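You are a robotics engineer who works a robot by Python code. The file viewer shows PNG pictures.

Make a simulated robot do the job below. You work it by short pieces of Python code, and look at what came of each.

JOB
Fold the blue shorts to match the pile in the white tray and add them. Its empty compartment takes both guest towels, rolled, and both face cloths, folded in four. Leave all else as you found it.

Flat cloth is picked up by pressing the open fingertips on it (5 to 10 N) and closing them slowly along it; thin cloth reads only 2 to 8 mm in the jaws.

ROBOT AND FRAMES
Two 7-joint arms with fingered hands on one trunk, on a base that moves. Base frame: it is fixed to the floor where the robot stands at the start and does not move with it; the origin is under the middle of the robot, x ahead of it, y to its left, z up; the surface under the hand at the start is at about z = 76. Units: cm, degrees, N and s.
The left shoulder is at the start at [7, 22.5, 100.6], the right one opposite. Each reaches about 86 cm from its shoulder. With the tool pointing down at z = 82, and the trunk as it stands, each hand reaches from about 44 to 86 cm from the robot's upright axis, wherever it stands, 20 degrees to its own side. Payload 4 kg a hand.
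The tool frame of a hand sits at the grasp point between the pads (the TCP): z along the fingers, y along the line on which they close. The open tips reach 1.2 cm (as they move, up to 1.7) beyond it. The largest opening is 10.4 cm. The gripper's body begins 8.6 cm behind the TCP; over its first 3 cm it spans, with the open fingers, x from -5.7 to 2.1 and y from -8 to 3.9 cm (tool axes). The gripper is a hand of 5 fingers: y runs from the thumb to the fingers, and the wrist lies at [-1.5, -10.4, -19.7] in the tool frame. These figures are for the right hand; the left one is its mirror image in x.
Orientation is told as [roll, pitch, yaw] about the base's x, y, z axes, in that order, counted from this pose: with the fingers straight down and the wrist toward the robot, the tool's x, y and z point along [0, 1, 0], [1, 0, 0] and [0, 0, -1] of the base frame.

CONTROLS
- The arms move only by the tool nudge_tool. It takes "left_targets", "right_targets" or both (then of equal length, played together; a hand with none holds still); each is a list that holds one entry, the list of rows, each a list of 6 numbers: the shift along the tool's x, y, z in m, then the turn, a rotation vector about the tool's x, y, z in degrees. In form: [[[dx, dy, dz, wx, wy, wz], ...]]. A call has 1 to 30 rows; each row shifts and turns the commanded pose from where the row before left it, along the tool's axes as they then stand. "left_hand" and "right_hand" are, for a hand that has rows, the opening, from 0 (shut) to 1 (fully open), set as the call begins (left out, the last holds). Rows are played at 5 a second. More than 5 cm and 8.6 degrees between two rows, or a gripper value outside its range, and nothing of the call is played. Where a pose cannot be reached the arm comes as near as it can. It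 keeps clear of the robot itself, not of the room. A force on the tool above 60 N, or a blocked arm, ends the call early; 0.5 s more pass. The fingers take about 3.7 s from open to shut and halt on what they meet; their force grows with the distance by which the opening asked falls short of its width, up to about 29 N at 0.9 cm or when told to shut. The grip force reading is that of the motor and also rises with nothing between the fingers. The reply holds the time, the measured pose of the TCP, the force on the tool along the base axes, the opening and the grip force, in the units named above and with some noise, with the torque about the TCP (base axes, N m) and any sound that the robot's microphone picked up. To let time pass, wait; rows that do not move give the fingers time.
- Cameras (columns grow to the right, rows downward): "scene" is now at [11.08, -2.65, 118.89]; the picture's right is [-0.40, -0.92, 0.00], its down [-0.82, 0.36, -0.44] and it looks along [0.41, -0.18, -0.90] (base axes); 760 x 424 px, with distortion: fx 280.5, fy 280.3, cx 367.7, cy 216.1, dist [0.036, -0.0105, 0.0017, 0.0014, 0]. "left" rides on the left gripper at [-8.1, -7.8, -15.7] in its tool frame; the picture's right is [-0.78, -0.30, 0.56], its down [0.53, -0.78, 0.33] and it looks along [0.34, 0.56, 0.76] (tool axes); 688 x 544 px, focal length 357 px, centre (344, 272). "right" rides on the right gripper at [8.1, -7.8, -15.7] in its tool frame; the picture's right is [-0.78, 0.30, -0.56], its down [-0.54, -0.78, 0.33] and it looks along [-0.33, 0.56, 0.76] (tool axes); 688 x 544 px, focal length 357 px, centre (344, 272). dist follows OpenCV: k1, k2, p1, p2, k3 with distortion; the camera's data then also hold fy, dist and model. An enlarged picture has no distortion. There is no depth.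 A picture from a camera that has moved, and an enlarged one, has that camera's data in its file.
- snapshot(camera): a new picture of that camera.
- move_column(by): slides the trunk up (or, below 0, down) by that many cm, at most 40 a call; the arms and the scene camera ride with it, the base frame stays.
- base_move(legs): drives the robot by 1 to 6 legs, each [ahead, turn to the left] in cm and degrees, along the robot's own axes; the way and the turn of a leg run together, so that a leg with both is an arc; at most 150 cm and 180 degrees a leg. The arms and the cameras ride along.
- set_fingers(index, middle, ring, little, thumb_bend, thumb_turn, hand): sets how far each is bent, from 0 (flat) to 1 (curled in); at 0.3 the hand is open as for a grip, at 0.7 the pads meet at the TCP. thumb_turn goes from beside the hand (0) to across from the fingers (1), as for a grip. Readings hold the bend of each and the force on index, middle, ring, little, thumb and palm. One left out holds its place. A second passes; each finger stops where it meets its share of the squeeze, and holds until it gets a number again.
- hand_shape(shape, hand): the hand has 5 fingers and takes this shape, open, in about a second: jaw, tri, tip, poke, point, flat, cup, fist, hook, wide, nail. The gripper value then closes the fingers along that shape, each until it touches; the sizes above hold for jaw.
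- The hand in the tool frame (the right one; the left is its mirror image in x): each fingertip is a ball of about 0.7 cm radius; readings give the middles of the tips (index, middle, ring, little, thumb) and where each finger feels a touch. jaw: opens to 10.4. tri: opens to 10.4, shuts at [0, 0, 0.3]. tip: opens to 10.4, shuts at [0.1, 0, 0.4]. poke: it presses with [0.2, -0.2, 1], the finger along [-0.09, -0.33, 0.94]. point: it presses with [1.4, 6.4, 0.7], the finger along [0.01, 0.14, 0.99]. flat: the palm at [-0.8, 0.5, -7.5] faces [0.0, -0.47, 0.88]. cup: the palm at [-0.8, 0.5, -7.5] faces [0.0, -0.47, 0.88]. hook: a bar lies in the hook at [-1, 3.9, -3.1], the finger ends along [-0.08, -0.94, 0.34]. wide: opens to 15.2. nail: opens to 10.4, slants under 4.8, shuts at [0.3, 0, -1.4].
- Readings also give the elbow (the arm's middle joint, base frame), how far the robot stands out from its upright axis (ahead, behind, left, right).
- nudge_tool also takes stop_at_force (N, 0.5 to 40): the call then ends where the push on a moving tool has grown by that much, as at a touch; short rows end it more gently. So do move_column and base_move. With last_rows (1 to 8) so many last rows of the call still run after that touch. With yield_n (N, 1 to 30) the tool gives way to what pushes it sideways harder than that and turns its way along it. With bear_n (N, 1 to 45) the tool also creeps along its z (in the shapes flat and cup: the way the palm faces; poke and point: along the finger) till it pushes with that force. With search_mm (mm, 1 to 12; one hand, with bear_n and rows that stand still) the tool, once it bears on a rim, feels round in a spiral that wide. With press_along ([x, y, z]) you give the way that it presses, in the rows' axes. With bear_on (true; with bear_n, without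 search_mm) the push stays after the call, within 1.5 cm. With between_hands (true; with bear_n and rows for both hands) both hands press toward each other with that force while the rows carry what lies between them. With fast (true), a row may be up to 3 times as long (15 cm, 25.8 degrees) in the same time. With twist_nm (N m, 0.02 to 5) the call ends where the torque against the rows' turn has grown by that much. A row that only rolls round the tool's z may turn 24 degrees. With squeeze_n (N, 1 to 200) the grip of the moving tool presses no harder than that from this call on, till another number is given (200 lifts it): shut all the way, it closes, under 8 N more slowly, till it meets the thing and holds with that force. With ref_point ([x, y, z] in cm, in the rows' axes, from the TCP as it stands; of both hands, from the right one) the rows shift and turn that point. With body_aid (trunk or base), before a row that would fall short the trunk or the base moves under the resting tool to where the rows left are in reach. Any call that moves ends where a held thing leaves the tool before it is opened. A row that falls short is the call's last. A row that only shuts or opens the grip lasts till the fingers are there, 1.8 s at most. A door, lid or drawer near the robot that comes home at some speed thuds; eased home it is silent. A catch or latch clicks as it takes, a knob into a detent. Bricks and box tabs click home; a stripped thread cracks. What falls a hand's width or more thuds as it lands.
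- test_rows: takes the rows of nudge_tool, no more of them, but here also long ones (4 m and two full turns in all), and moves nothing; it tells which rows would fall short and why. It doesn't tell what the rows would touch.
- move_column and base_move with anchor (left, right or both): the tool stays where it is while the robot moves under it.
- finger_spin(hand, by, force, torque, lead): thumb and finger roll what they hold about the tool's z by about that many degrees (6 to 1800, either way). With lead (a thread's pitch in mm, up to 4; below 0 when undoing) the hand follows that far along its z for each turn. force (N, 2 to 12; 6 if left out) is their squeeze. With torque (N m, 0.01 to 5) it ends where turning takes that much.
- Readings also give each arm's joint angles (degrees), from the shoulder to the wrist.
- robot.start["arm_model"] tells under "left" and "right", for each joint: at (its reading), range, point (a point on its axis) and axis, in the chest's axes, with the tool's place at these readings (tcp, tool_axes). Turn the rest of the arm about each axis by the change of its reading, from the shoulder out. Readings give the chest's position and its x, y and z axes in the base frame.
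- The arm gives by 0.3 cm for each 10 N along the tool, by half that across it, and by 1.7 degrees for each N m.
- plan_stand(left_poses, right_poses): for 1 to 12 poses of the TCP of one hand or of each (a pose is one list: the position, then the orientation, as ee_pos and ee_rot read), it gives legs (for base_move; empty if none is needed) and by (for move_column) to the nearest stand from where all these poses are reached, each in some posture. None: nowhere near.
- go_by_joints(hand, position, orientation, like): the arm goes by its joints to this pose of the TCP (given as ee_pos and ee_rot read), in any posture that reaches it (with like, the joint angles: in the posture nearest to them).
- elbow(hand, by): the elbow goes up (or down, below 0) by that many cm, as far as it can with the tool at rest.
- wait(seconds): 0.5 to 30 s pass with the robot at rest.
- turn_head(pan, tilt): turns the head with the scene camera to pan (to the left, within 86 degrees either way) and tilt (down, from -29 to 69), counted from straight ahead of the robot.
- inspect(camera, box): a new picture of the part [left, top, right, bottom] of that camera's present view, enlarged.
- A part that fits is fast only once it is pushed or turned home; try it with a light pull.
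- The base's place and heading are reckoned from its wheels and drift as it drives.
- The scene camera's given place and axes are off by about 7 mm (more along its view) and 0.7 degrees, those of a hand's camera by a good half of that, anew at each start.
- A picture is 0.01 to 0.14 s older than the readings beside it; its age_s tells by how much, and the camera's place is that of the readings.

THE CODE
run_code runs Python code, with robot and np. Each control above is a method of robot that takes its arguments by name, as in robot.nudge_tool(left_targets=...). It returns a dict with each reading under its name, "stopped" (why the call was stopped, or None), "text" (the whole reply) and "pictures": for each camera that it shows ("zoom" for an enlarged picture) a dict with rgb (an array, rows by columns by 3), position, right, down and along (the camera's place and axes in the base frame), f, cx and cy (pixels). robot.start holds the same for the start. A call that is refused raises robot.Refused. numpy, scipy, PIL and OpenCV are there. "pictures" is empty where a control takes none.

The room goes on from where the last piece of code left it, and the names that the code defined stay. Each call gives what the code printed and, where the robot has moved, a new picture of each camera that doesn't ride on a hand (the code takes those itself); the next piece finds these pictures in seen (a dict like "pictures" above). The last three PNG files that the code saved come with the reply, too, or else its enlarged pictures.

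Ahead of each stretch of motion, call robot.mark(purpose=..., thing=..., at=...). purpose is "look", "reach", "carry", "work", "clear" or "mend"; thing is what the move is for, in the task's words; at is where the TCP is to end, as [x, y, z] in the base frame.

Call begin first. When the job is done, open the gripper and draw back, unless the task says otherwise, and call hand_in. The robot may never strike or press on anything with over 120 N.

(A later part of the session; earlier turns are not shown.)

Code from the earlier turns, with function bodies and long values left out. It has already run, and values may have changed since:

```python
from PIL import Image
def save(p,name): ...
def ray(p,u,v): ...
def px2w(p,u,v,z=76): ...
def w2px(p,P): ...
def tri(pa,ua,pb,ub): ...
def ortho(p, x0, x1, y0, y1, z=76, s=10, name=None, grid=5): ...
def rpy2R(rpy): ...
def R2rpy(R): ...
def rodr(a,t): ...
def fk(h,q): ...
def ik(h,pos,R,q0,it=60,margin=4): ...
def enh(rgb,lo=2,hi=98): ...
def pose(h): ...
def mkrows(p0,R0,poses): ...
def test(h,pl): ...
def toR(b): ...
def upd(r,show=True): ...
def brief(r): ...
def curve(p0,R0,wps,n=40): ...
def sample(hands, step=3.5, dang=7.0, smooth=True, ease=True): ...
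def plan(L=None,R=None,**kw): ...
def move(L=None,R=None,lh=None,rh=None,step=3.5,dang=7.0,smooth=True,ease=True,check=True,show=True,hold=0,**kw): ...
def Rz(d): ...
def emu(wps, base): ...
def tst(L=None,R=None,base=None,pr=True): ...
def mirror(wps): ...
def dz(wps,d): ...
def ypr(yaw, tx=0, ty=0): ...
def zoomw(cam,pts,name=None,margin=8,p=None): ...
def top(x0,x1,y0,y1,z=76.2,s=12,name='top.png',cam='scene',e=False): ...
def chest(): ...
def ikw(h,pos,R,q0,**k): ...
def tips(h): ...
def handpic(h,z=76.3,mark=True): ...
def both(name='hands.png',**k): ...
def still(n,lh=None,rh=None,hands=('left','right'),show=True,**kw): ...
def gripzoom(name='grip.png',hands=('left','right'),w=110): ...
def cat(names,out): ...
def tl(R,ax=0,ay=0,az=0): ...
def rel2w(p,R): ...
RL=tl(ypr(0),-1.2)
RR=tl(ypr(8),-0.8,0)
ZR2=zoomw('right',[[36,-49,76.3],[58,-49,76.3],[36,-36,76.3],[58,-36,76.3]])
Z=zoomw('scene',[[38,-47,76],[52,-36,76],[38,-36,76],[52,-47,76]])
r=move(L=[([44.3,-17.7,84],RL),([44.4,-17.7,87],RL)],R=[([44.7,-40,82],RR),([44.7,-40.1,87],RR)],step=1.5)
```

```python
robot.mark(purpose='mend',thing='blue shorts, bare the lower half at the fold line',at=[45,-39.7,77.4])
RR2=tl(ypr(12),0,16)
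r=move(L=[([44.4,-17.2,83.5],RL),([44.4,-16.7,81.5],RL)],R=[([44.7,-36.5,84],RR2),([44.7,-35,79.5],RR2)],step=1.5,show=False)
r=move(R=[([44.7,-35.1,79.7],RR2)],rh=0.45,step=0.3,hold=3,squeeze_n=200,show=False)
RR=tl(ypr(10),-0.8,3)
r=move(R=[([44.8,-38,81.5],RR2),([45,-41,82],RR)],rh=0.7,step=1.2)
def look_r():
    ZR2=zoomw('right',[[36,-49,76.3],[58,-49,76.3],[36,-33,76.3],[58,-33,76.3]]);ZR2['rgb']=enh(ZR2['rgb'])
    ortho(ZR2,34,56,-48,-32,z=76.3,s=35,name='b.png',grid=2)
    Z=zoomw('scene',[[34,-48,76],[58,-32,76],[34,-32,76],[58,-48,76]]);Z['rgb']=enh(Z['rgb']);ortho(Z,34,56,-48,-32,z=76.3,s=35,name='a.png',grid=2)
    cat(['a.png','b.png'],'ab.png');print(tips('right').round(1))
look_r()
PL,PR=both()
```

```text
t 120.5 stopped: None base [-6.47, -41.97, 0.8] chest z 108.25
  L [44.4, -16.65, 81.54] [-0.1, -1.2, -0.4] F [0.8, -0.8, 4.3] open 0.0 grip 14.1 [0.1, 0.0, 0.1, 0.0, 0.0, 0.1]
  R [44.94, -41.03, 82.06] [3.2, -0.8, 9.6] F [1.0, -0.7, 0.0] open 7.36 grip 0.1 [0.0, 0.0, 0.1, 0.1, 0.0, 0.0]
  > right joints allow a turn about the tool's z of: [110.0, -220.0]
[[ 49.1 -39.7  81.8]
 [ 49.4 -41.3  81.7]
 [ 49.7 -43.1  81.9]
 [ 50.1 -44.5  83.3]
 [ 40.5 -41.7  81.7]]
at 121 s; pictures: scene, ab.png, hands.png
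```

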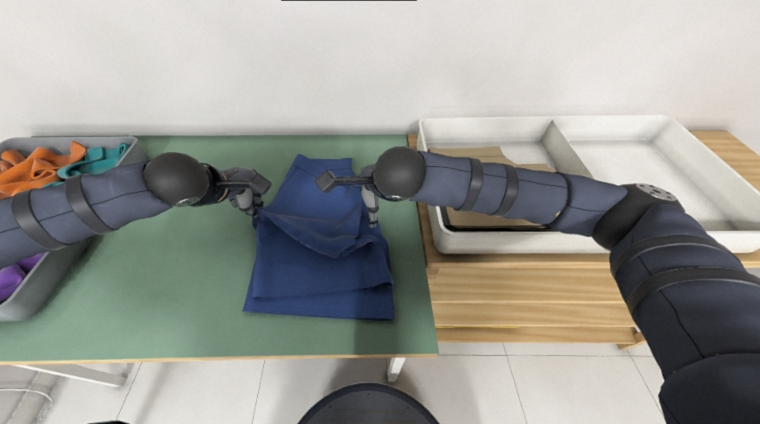

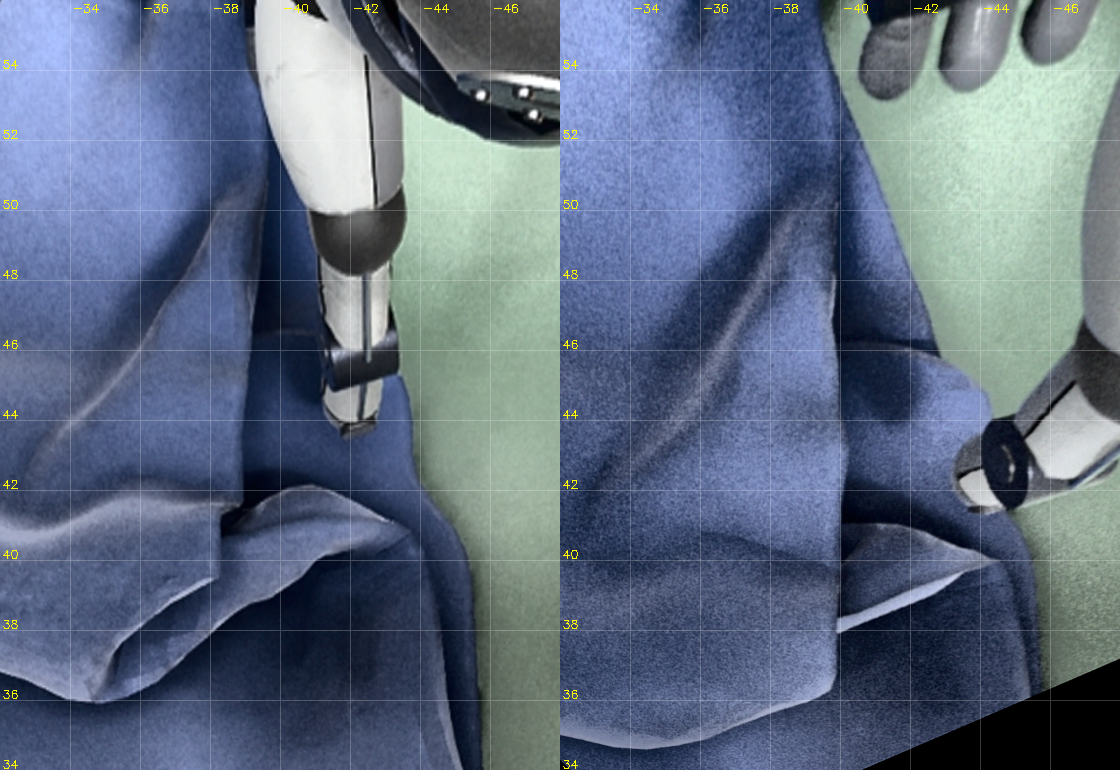

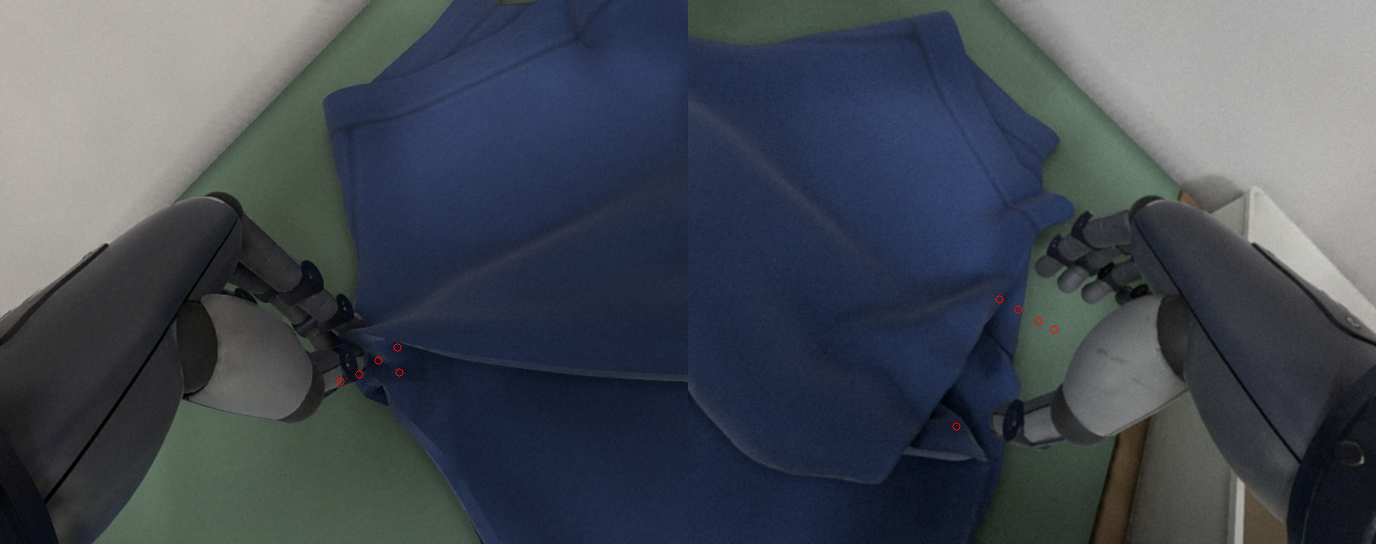

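```python
RR=tl(ypr(14),-0.8,2)
r=move(R=[([45.6,-40.6,79.5],RR),([45.6,-40.6,77.6],RR)],rh=0.52,step=0.8,hold=1,show=False)
F0=np.array(r['right_ft_force']);T0=np.array(r['right_ft_torque'])
r=still(5,hands=('right',),bear_n=6)
print(F0,T0,np.array(r['right_ft_force'])-F0,np.array(r['right_ft_torque'])-T0,tips('right').round(2))
gripzoom('g1.png',hands=('right',),w=100)
r=still(2,hands=('right',),rh=0.17,bear_n=4)
print(r['right_fingertips'])
gripzoom('g2.png',hands=('right',),w=100)
```

```text
t 123.6 stopped: None base [-6.47, -41.97, 0.8] chest z 108.26
  L [44.36, -16.67, 81.58] [-0.1, -1.3, -0.4] F [1.0, -0.8, 4.3] open 0.0 grip 14.2 [0.0, 0.1, 0.0, 0.1, 0.0, 0.0]
  R [45.64, -40.57, 77.39] [2.2, -1.1, 13.9] F [1.0, -1.9, 5.8] open 5.32 grip 0.1 [0.1, 0.0, 0.2, 0.0, 0.1, 0.0]
  > right joints allow a turn about the tool's z of: [120.0, -210.0]
[ 1.7 -0.7  0.9] [0.03 0.25 0.  ] [-0.7 -1.2  4.9] [ 0.08 -0.08  0.01] [[ 48.75 -39.18  77.09]
 [ 49.19 -40.74  76.94]
 [ 49.67 -42.45  77.29]
 [ 50.1  -43.77  78.47]
 [ 42.27 -41.39  77.  ]]
t 125.3 stopped: None base [-6.47, -41.97, 0.8] chest z 108.26
  L [44.38, -16.64, 81.56] [-0.1, -1.2, -0.4] F [1.1, -0.7, 4.2] open 0.0 grip 13.9 [0.0, 0.0, 0.0, 0.0, 0.1, 0.0]
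  R [45.62, -40.54, 77.48] [2.1, -1.1, 14.0] F [2.0, -0.1, 3.8] open 1.22 grip 4.2 [0.1, 0.0, 0.0, 0.0, 0.0, 0.0]
  > right joints allow a turn about the tool's z of: [120.0, -210.0]
[[0.65, 1.0, 0.32], [-1.05, 0.96, 0.32], [-2.78, 0.7, 0.22], [-4.3, 0.89, -1.26], [0.07, -0.71, -0.06]]
at 126 s; pictures: scene, g1.png, g2.png
```

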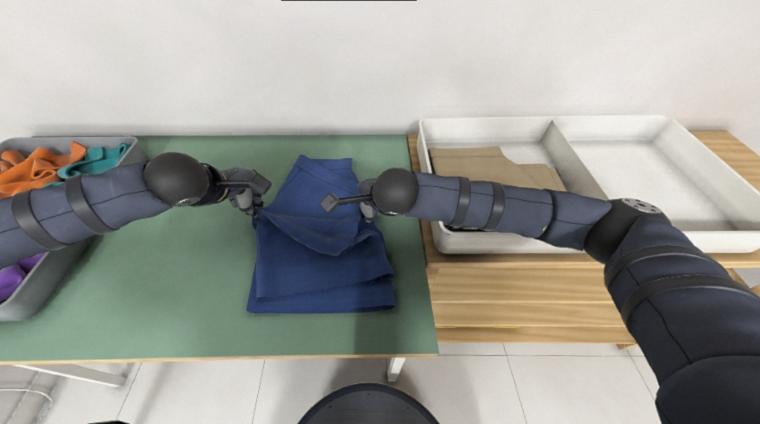

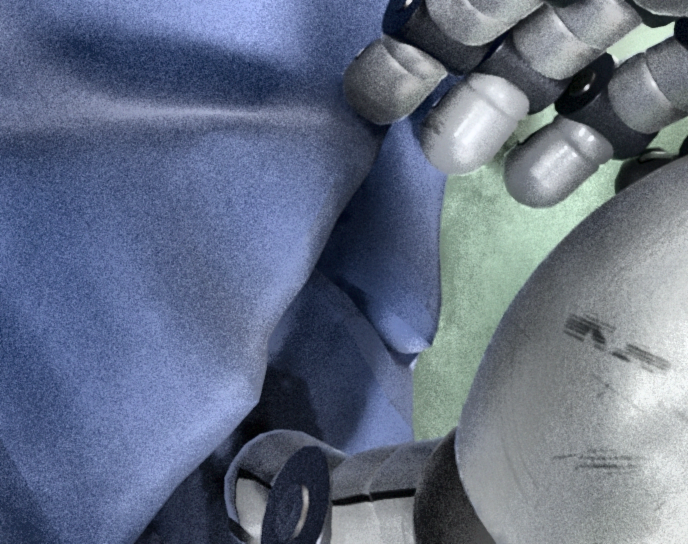

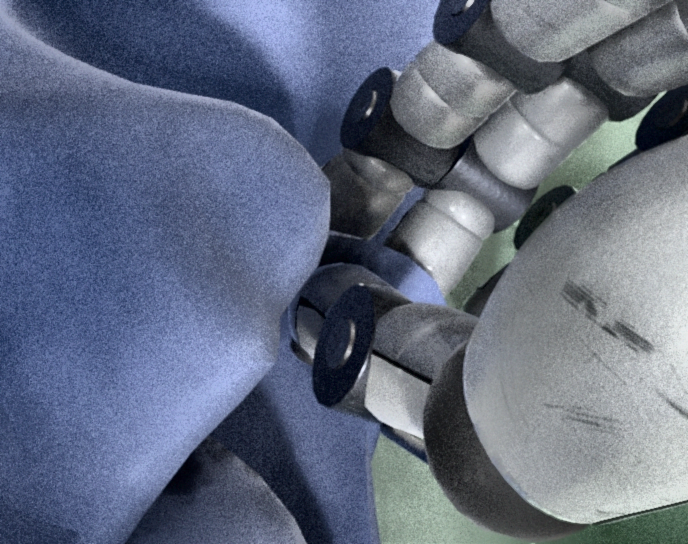

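```python
r=still(3,hands=('right',),rh=0,squeeze_n=9)
print(r['right_fingertips'])
gripzoom('g1.png',hands=('right',),w=70)
robot.mark(purpose='carry',thing='blue shorts',at=[46,-70,82])
r=move(R=[([45.6,-40.4,82],RR)],step=1.0)
print(r['right_fingertips'])
gripzoom('g2.png',hands=('right',),w=120)
```

```text
t 127.1 stopped: None base [-6.47, -41.97, 0.8] chest z 108.25
  L [44.38, -16.65, 81.56] [-0.1, -1.2, -0.4] F [1.0, -0.8, 4.2] open 0.0 grip 14.1 [0.0, 0.1, 0.1, 0.1, 0.1, 0.2]
  R [45.64, -40.5, 77.53] [2.2, -1.1, 14.0] F [2.4, 0.6, 4.5] open 0.56 grip 8.8 [0.0, 0.1, 0.0, 0.0, 0.0, 0.0]
  > right joints allow a turn about the tool's z of: [120.0, -210.0]
[[0.51, 0.82, 0.3], [-1.12, 0.64, 0.41], [-2.85, 0.17, 0.13], [-4.22, 0.44, -1.21], [0.09, -0.87, 0.25]]
t 128.8 stopped: None base [-6.47, -41.97, 0.8] chest z 108.25
  L [44.4, -16.63, 81.55] [-0.1, -1.2, -0.4] F [1.3, -0.6, 4.4] open 0.0 grip 14.0 [0.1, 0.0, 0.1, 0.0, 0.1, 0.0]
  R [45.52, -40.4, 81.7] [1.7, -0.3, 14.0] F [0.0, 0.9, -2.0] open 0.34 grip 9.5 [0.1, 0.0, 0.1, 0.0, 0.1, 0.1]
  > right joints allow a turn about the tool's z of: [120.0, -210.0]
[[0.55, 0.66, 0.39], [-1.09, 0.48, 0.27], [-2.85, 0.01, 0.15], [-4.26, 0.31, -1.23], [0.09, -0.84, 0.19]]
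at 129 s; pictures: scene, g1.png, g2.png
```

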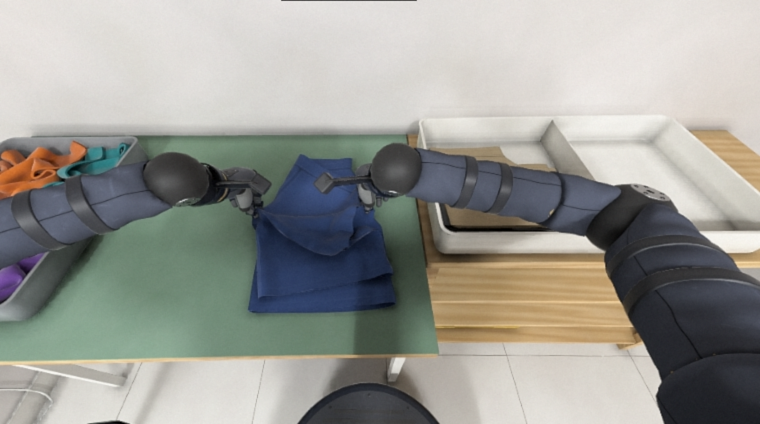

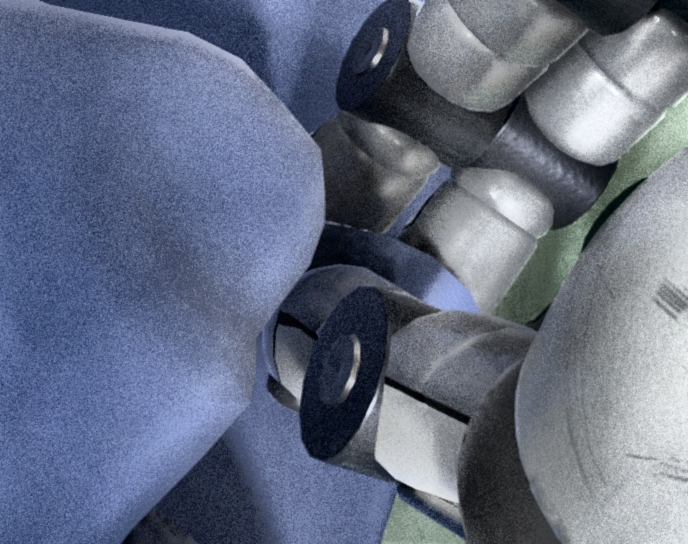

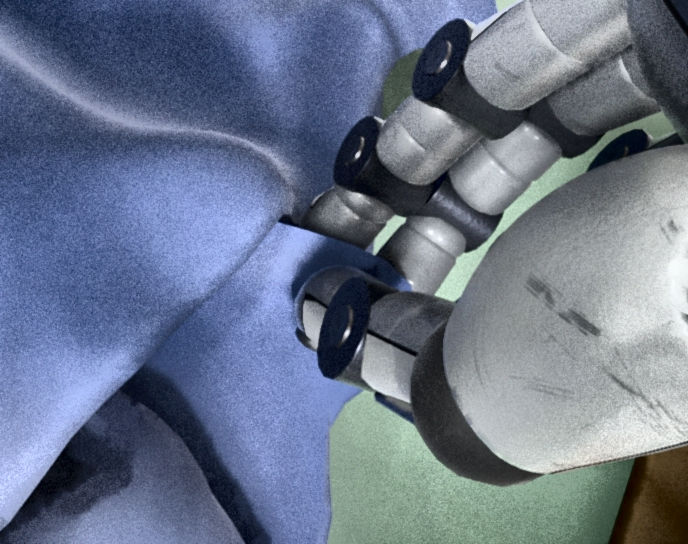

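```python
Zs=top(17,82,-56,-8,z=76.4,s=13,name='top.png',e=True)
PL,PR=both(mark=False)
ZR2=zoomw('right',[[50,-42,76.3],[72,-42,76.3],[50,-28,76.3],[72,-28,76.3]]);ZR2['rgb']=enh(ZR2['rgb'])
ortho(ZR2,48,74,-46,-22,z=76.4,s=28,name='b.png',grid=2)
```

```text
at 129 s; pictures: top.png, hands.png, b.png
```

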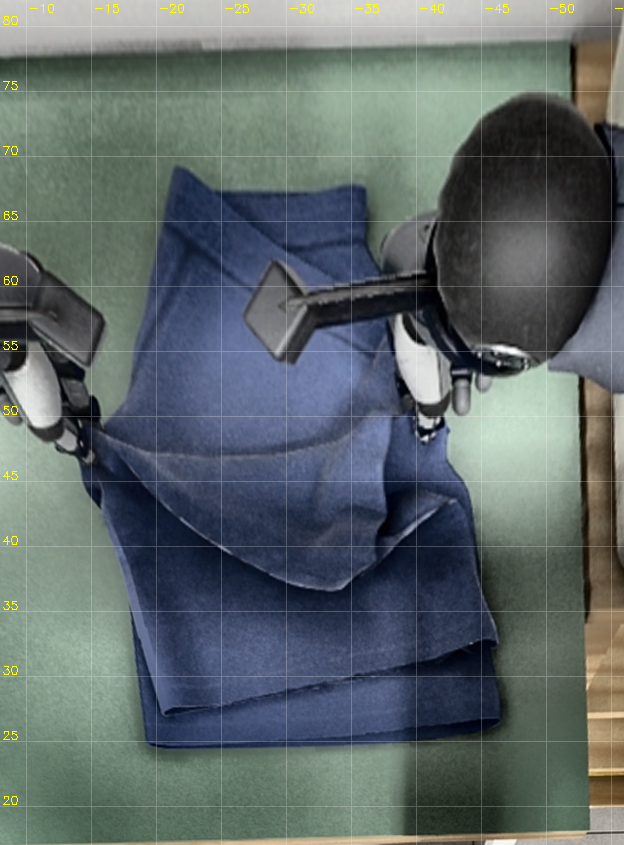

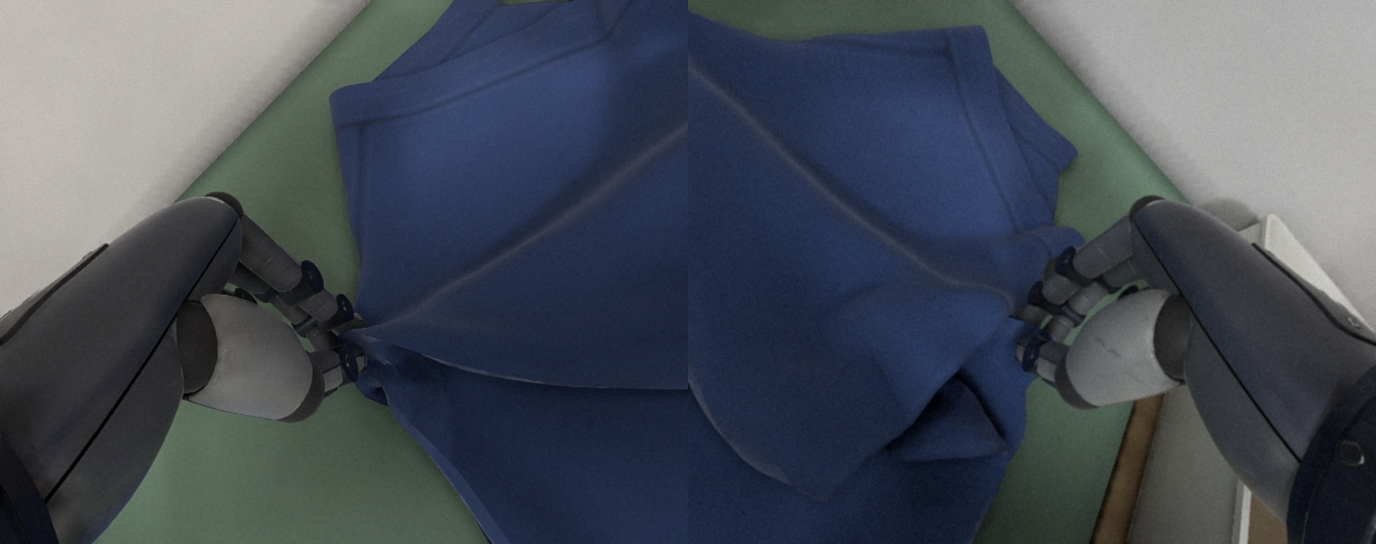

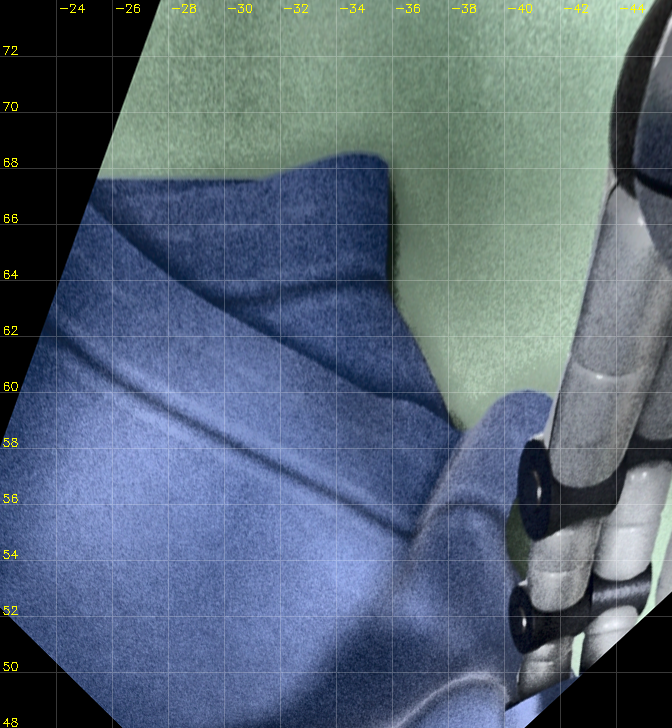

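```python
robot.mark(purpose='mend',thing='blue shorts, draw the upper waist back into line',at=[63.5,-29,77.7])
r=move(L=[([44.6,-16.7,78.6],RL)],R=[([45.5,-40.6,79.8],RR)],step=1.2,show=False)
r=move(L=[([44.6,-16.7,79.0],RL)],lh=0.35,step=0.3,hold=2,squeeze_n=200,show=False)
r=move(L=[([45,-16.7,82.5],RL)],step=1.8,show=False)
RLw=tl(ypr(-80),0)
r=move(L=[([52,-24,84],ypr(-45)),([57,-33,81],RLw),([57.2,-33.3,77.9],RLw)],lh=0.08,step=2.5,dang=8)
r=still(3,hands=('left',),bear_n=5)
PL,PR=both()
```

```text
t 135.0 stopped: None base [-6.47, -41.97, 0.8] chest z 108.34
  L [57.17, -33.38, 77.94] [0.1, -0.2, -80.1] F [1.9, -0.2, 4.2] open 0.86 grip 0.1 [0.0, 0.0, 0.1, 0.0, 0.1, 0.1]
  R [45.59, -40.64, 79.82] [2.1, -1.0, 14.0] F [-0.2, -0.1, 0.7] open 0.11 grip 9.2 [0.1, 0.0, 0.0, 0.0, 0.0, 0.1]
  > left joints allow a turn about the tool's z of: [30.0, -180.0]
t 135.7 stopped: None base [-6.47, -41.97, 0.8] chest z 108.34
  L [57.2, -33.38, 77.87] [0.1, -0.2, -80.1] F [0.9, -0.2, 3.9] open 0.86 grip 0.0 [0.0, 0.0, 0.1, 0.0, 0.0, 0.1]
  R [45.59, -40.64, 79.82] [2.1, -1.0, 14.0] F [-0.2, -0.2, 0.6] open 0.11 grip 9.2 [0.1, 0.1, 0.1, 0.1, 0.1, 0.0]
  > left joints allow a turn about the tool's z of: [30.0, -180.0]
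at 136 s; pictures: scene, hands.png
```

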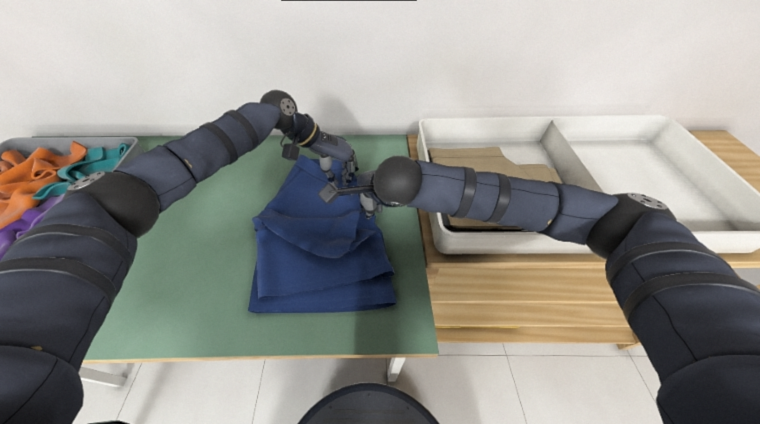

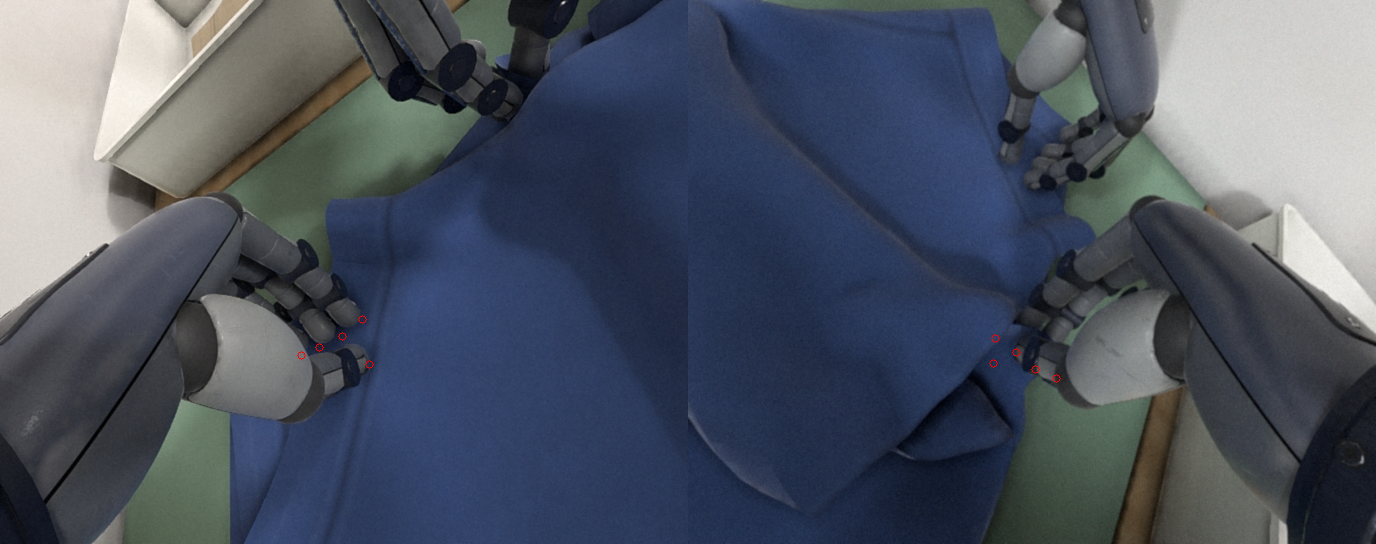

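```python
r=move(L=[([60.7,-31.3,77.75],ypr(-70)),([63.7,-28.8,77.75],ypr(-60))],step=0.9)
print(r['right_fingertips'])
PL,PR=both(mark=False)
Zs=top(17,82,-56,-8,z=76.4,s=13,name='top.png',e=True)
```

```text
t 138.2 stopped: None base [-6.47, -41.97, 0.8] chest z 108.34
  L [63.71, -28.87, 77.8] [-0.2, 0.0, -60.0] F [-1.4, 0.5, 4.5] open 0.96 grip 0.1 [0.1, 0.0, 0.0, 0.1, 0.1, 0.1]
  R [45.57, -40.64, 79.83] [2.1, -1.0, 14.0] F [-0.3, -0.4, 0.5] open 0.11 grip 8.9 [0.1, 0.0, 0.1, 0.0, 0.0, 0.0]
  > left joints allow a turn about the tool's z of: [20.0, -140.0]
[[0.5, 0.56, 0.33], [-1.15, 0.42, 0.37], [-2.73, 0.01, 0.11], [-4.33, 0.19, -1.21], [0.07, -0.91, 0.25]]
at 138 s; pictures: scene, hands.png, top.png
```

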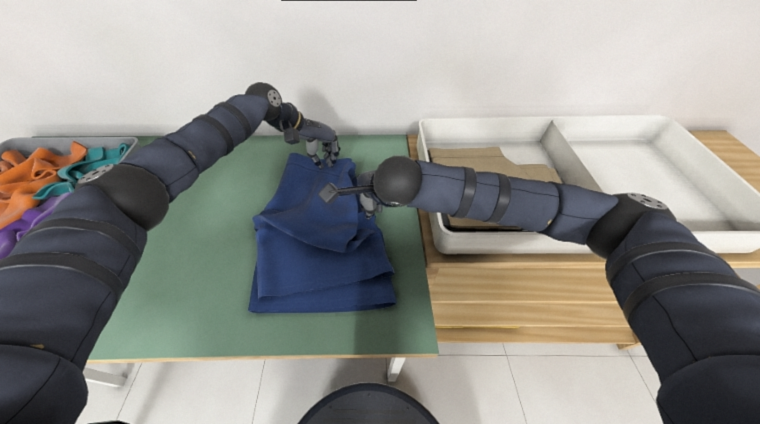

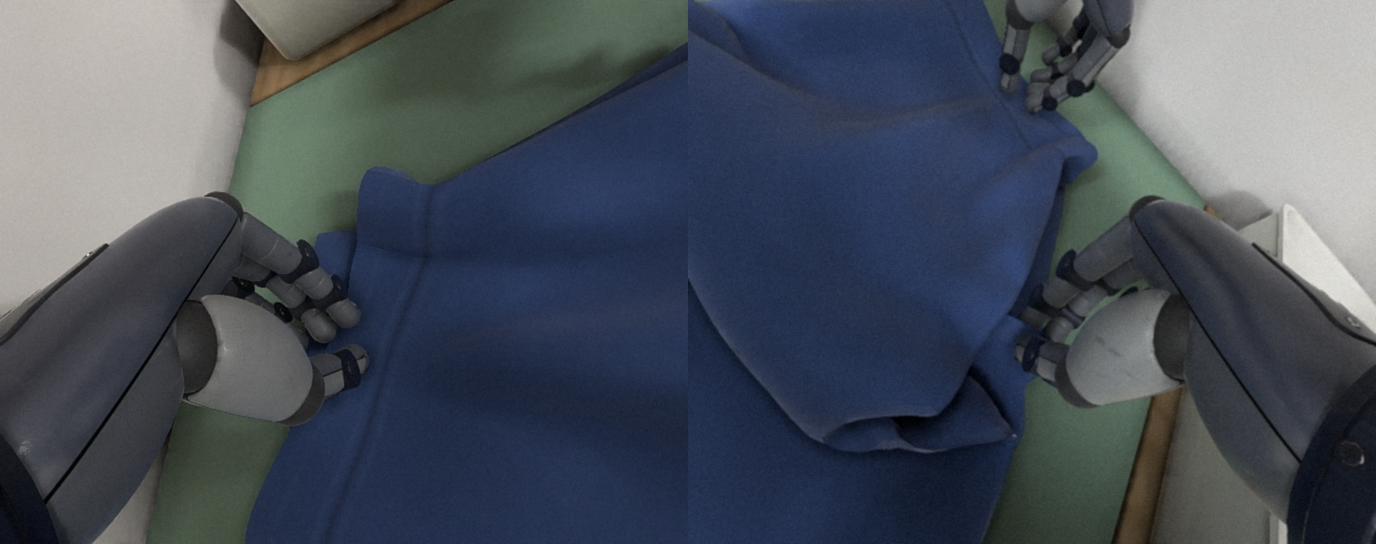

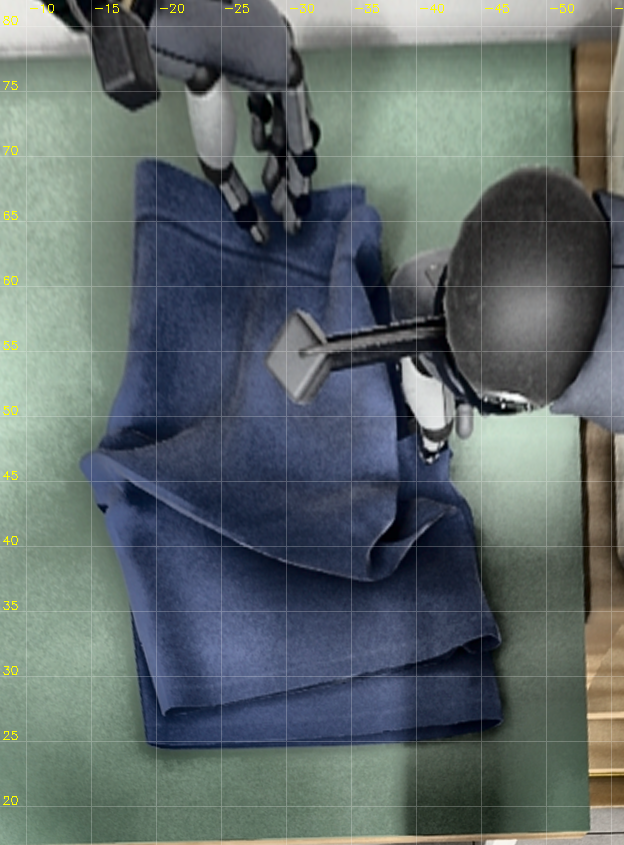

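```python
r=move(L=[([67,-27.4,77.72],ypr(-55))],step=0.9,show=False)
RL=tl(ypr(-3),-0.8,-2)
r=move(L=[([66,-27,82],ypr(-53)),([56,-21,85],ypr(-28)),([45,-17.5,83],RL)],lh=0.5,step=3,dang=8)
PL,PR=both(mark=False)
Zs=top(17,82,-56,-8,z=76.4,s=13,name='top.png',e=True)
def look2(h,x0,x1,y0,y1,z=76.3,s=35):
    c=[[x0,y0,z],[x1,y0,z],[x0,y1,z],[x1,y1,z]]
    A=zoomw('scene',c);A['rgb']=enh(A['rgb']);ortho(A,x0,x1,y0,y1,z=z,s=s,name='a.png',grid=2)
    B=zoomw(h,c);B['rgb']=enh(B['rgb']);ortho(B,x0,x1,y0,y1,z=z,s=s,name='b.png',grid=2)
    cat(['a.png','b.png'],'ab.png');print('cams',A['position'],B['position']);return A,B
A,B=look2('left',36,56,-26,-10)
```

```text
t 142.6 stopped: None base [-6.47, -41.97, 0.8] chest z 108.22
  L [44.97, -17.56, 82.96] [-1.7, -1.3, -3.1] F [3.0, 0.1, 3.5] open 4.97 grip 0.0 [0.1, 0.2, 0.0, 0.0, 0.1, 0.0]
  R [45.6, -40.63, 79.82] [2.1, -1.0, 14.0] F [-0.5, 0.8, -0.2] open 0.11 grip 8.8 [0.1, 0.1, 0.1, 0.0, 0.0, 0.0]
  > left joints allow a turn about the tool's z of: [210.0, -120.0]
cams [  6.85 -41.61 128.03] [ 36.46 -24.74  98.71]
at 143 s; pictures: scene, hands.png, top.png, ab.png
```

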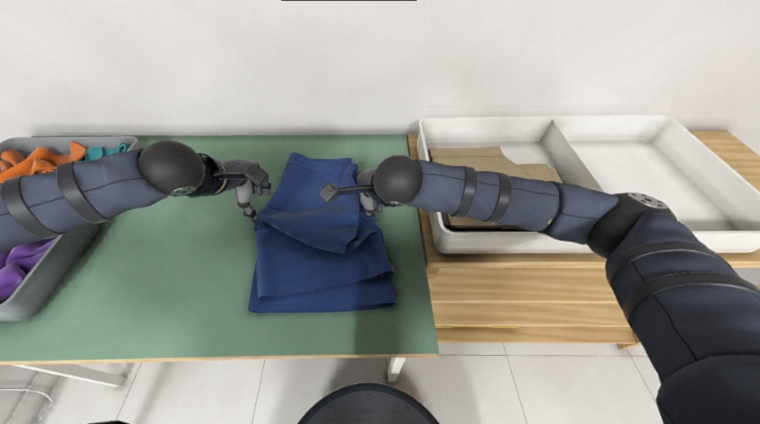

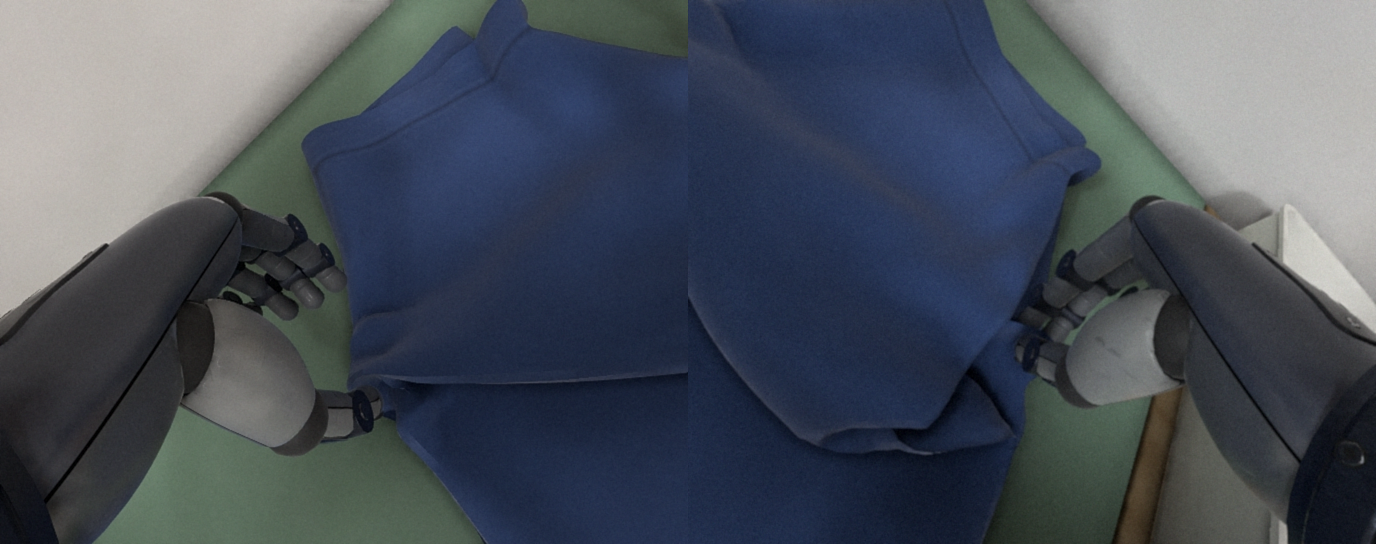

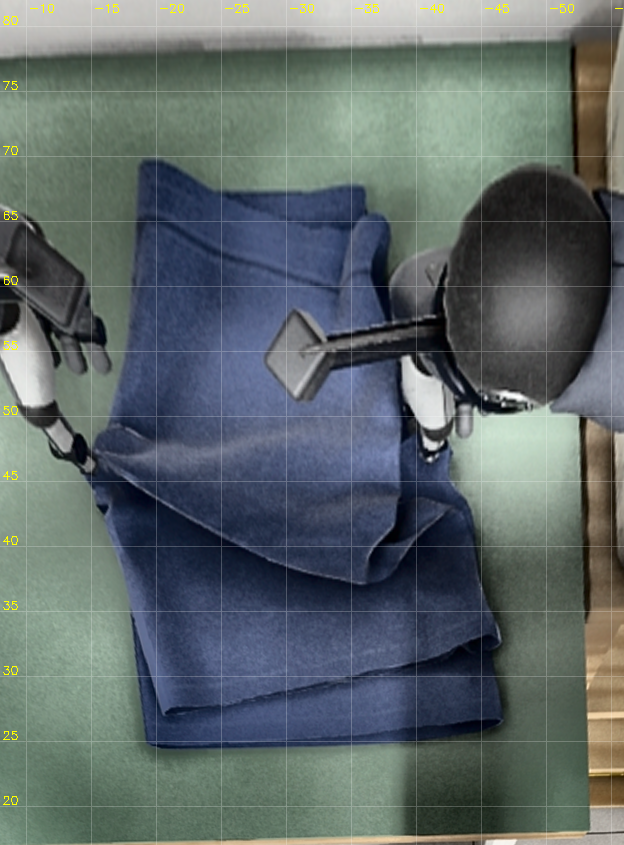

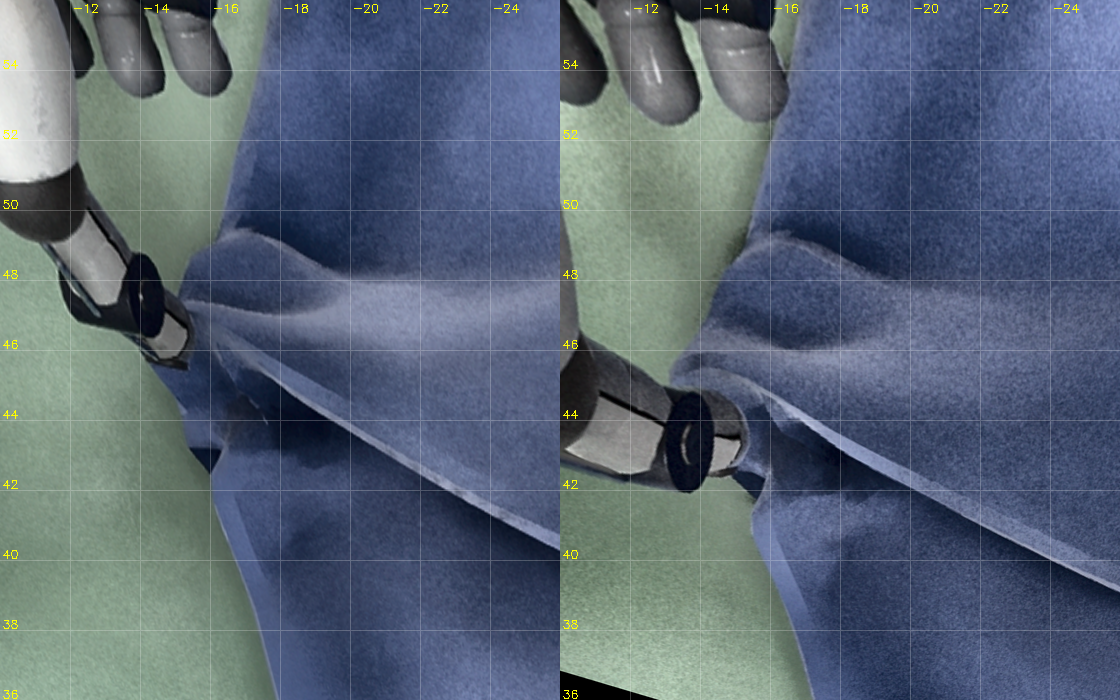

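```python
robot.mark(purpose='reach',thing='blue shorts, left end of the cross fold',at=[44.8,-17.8,77.9])
r=move(L=[([44.8,-17.8,78.1],RL)],lh=0.58,step=1.0,show=False)
r=still(3,hands=('left',),bear_n=6)
r=still(2,hands=('left',),lh=0.17,bear_n=5.5)
print(r['left_fingertips'])
gripzoom('g1.png',w=100)
```

```text
t 144.9 stopped: None base [-6.47, -41.97, 0.8] chest z 108.31
  L [44.85, -17.84, 78.08] [-2.1, -0.6, -2.9] F [1.6, 0.2, 5.7] open 6.05 grip 0.1 [0.1, 0.1, 0.0, 0.1, 0.0, 0.0]
  R [45.6, -40.63, 79.81] [2.1, -1.0, 14.0] F [-0.1, 0.8, 0.1] open 0.11 grip 9.1 [0.1, 0.1, 0.0, 0.0, 0.0, 0.1]
  > left joints allow a turn about the tool's z of: [210.0, -120.0]
t 146.6 stopped: None base [-6.47, -41.97, 0.8] chest z 108.31
  L [44.86, -17.87, 78.13] [-2.1, -0.7, -2.9] F [1.9, -0.4, 6.7] open 1.33 grip 3.4 [0.0, 0.0, 0.0, 0.0, 0.0, 0.0]
  R [45.6, -40.64, 79.82] [2.1, -1.0, 14.0] F [-0.1, 0.8, 0.2] open 0.11 grip 9.7 [0.0, 0.0, 0.1, 0.1, 0.0, 0.0]
  > left joints allow a turn about the tool's z of: [210.0, -120.0]
[[-0.6, 1.24, 0.42], [1.08, 1.28, 0.36], [2.8, 0.97, 0.08], [4.22, 1.02, -1.21], [-0.19, -1.14, 0.16]]
at 147 s; pictures: scene, g1.png
```

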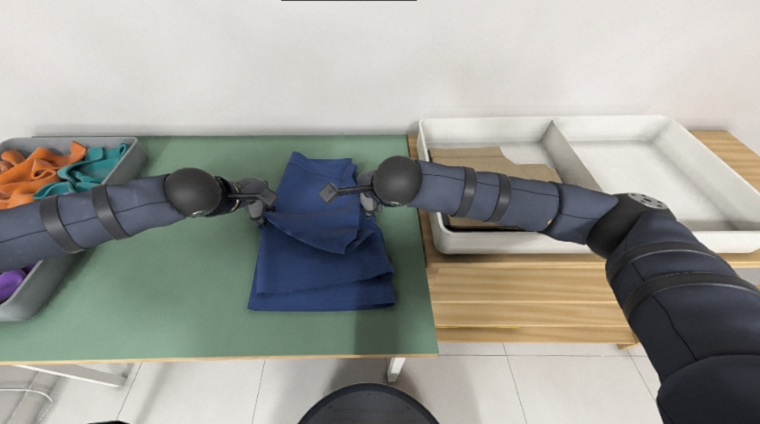

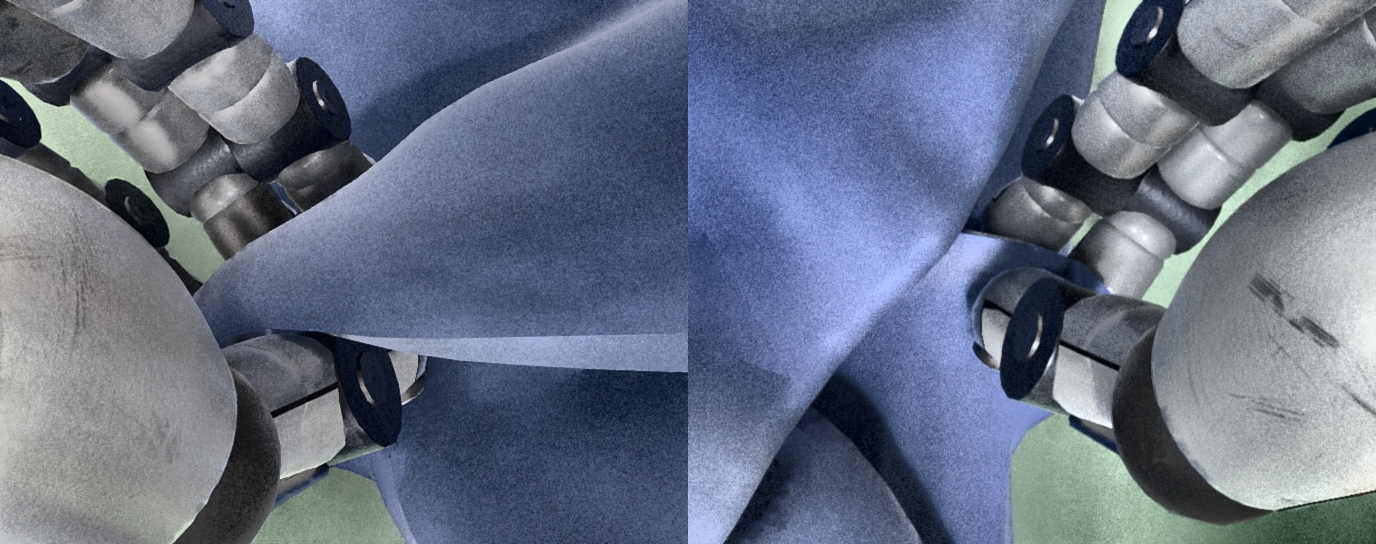

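```python
r=still(3,hands=('left',),lh=0,squeeze_n=11,show=False)
robot.mark(purpose='carry',thing='blue shorts',at=[46,-70,82])
RRc=tl(ypr(12),-0.8,2)
r=move(L=[([45,-17.9,82],RL),([45.2,-17.9,92],RL)],R=[([45.5,-40.6,82],RRc),([45.3,-40.6,92],RRc)],step=1.6)
print(r['left_fingertips'],r['right_fingertips'])
PL,PR=both(mark=False)
```

```text
t 150.3 stopped: None base [-6.47, -41.97, 0.8] chest z 108.27
  L [45.18, -17.85, 91.97] [-2.1, -0.6, -2.9] F [-0.1, 1.0, -1.5] open 0.83 grip 11.0 [0.0, 0.0, 0.1, 0.0, 0.0, 0.0]
  R [45.27, -40.63, 92.0] [2.2, -0.7, 12.2] F [-0.1, 0.0, -1.7] open 0.11 grip 8.8 [0.0, 0.0, 0.1, 0.0, 0.0, 0.0]
  > left joints allow a turn about the tool's z of: [210.0, -140.0]
  > right joints allow a turn about the tool's z of: [120.0, -210.0]
[[-0.6, 1.13, 0.31], [1.1, 1.05, 0.33], [2.72, 0.51, 0.11], [4.12, 0.65, -1.18], [-0.16, -0.96, 0.24]] [[0.5, 0.56, 0.33], [-1.15, 0.42, 0.37], [-2.73, 0.01, 0.11], [-4.33, 0.19, -1.21], [0.07, -0.91, 0.25]]
at 151 s; pictures: scene, hands.png
```

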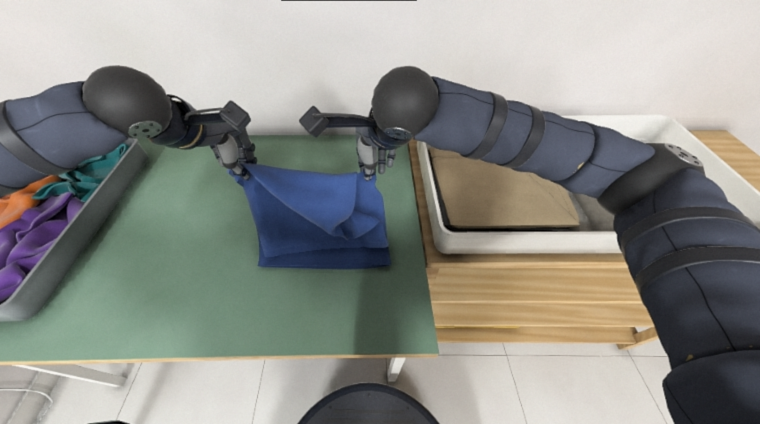

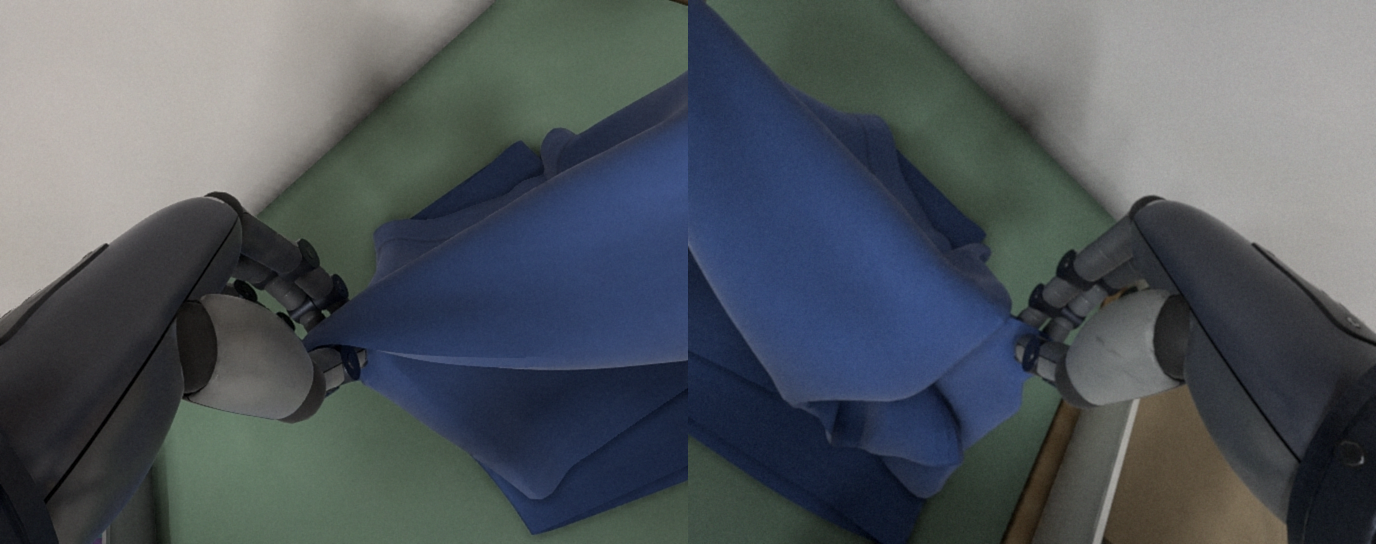

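```python
RLh=tl(ypr(-3,0,-15),0,-2);RRh=tl(ypr(10,0,-15),0,2)
r=move(L=[([48,-18.5,106],RLh)],R=[([48,-41.3,106],RRh)],step=2.0)
print(r['left_fingertips'],r['right_fingertips'])
PL,PR=both(mark=False)
Z=zoomw('scene',[[48,-12,108],[48,-48,108],[48,-12,76],[48,-48,76]]);Image.fromarray(enh(Z['rgb'])).save('z.png')
```

```text
t 153.5 stopped: None base [-6.47, -41.97, 0.8] chest z 108.34
  L [48.02, -18.55, 105.95] [-1.1, -15.1, -3.0] F [1.0, 0.4, 1.5] open 0.78 grip 10.5 [0.1, 0.1, 0.0, 0.0, 0.0, 0.0]
  R [47.99, -41.22, 105.98] [-0.8, -14.8, 10.4] F [-0.4, 0.0, -1.7] open 0.11 grip 8.9 [0.0, 0.1, 0.1, 0.1, 0.1, 0.0]
  > left joints allow a turn about the tool's z of: [210.0, -140.0]
  > right joints allow a turn about the tool's z of: [130.0, -210.0]
[[-0.6, 1.13, 0.31], [1.1, 1.05, 0.33], [2.72, 0.51, 0.11], [4.12, 0.65, -1.18], [-0.24, -0.88, 0.26]] [[0.5, 0.56, 0.33], [-1.15, 0.42, 0.37], [-2.73, 0.01, 0.11], [-4.33, 0.19, -1.21], [0.07, -0.91, 0.25]]
at 156 s; pictures: scene, hands.png, z.png
```

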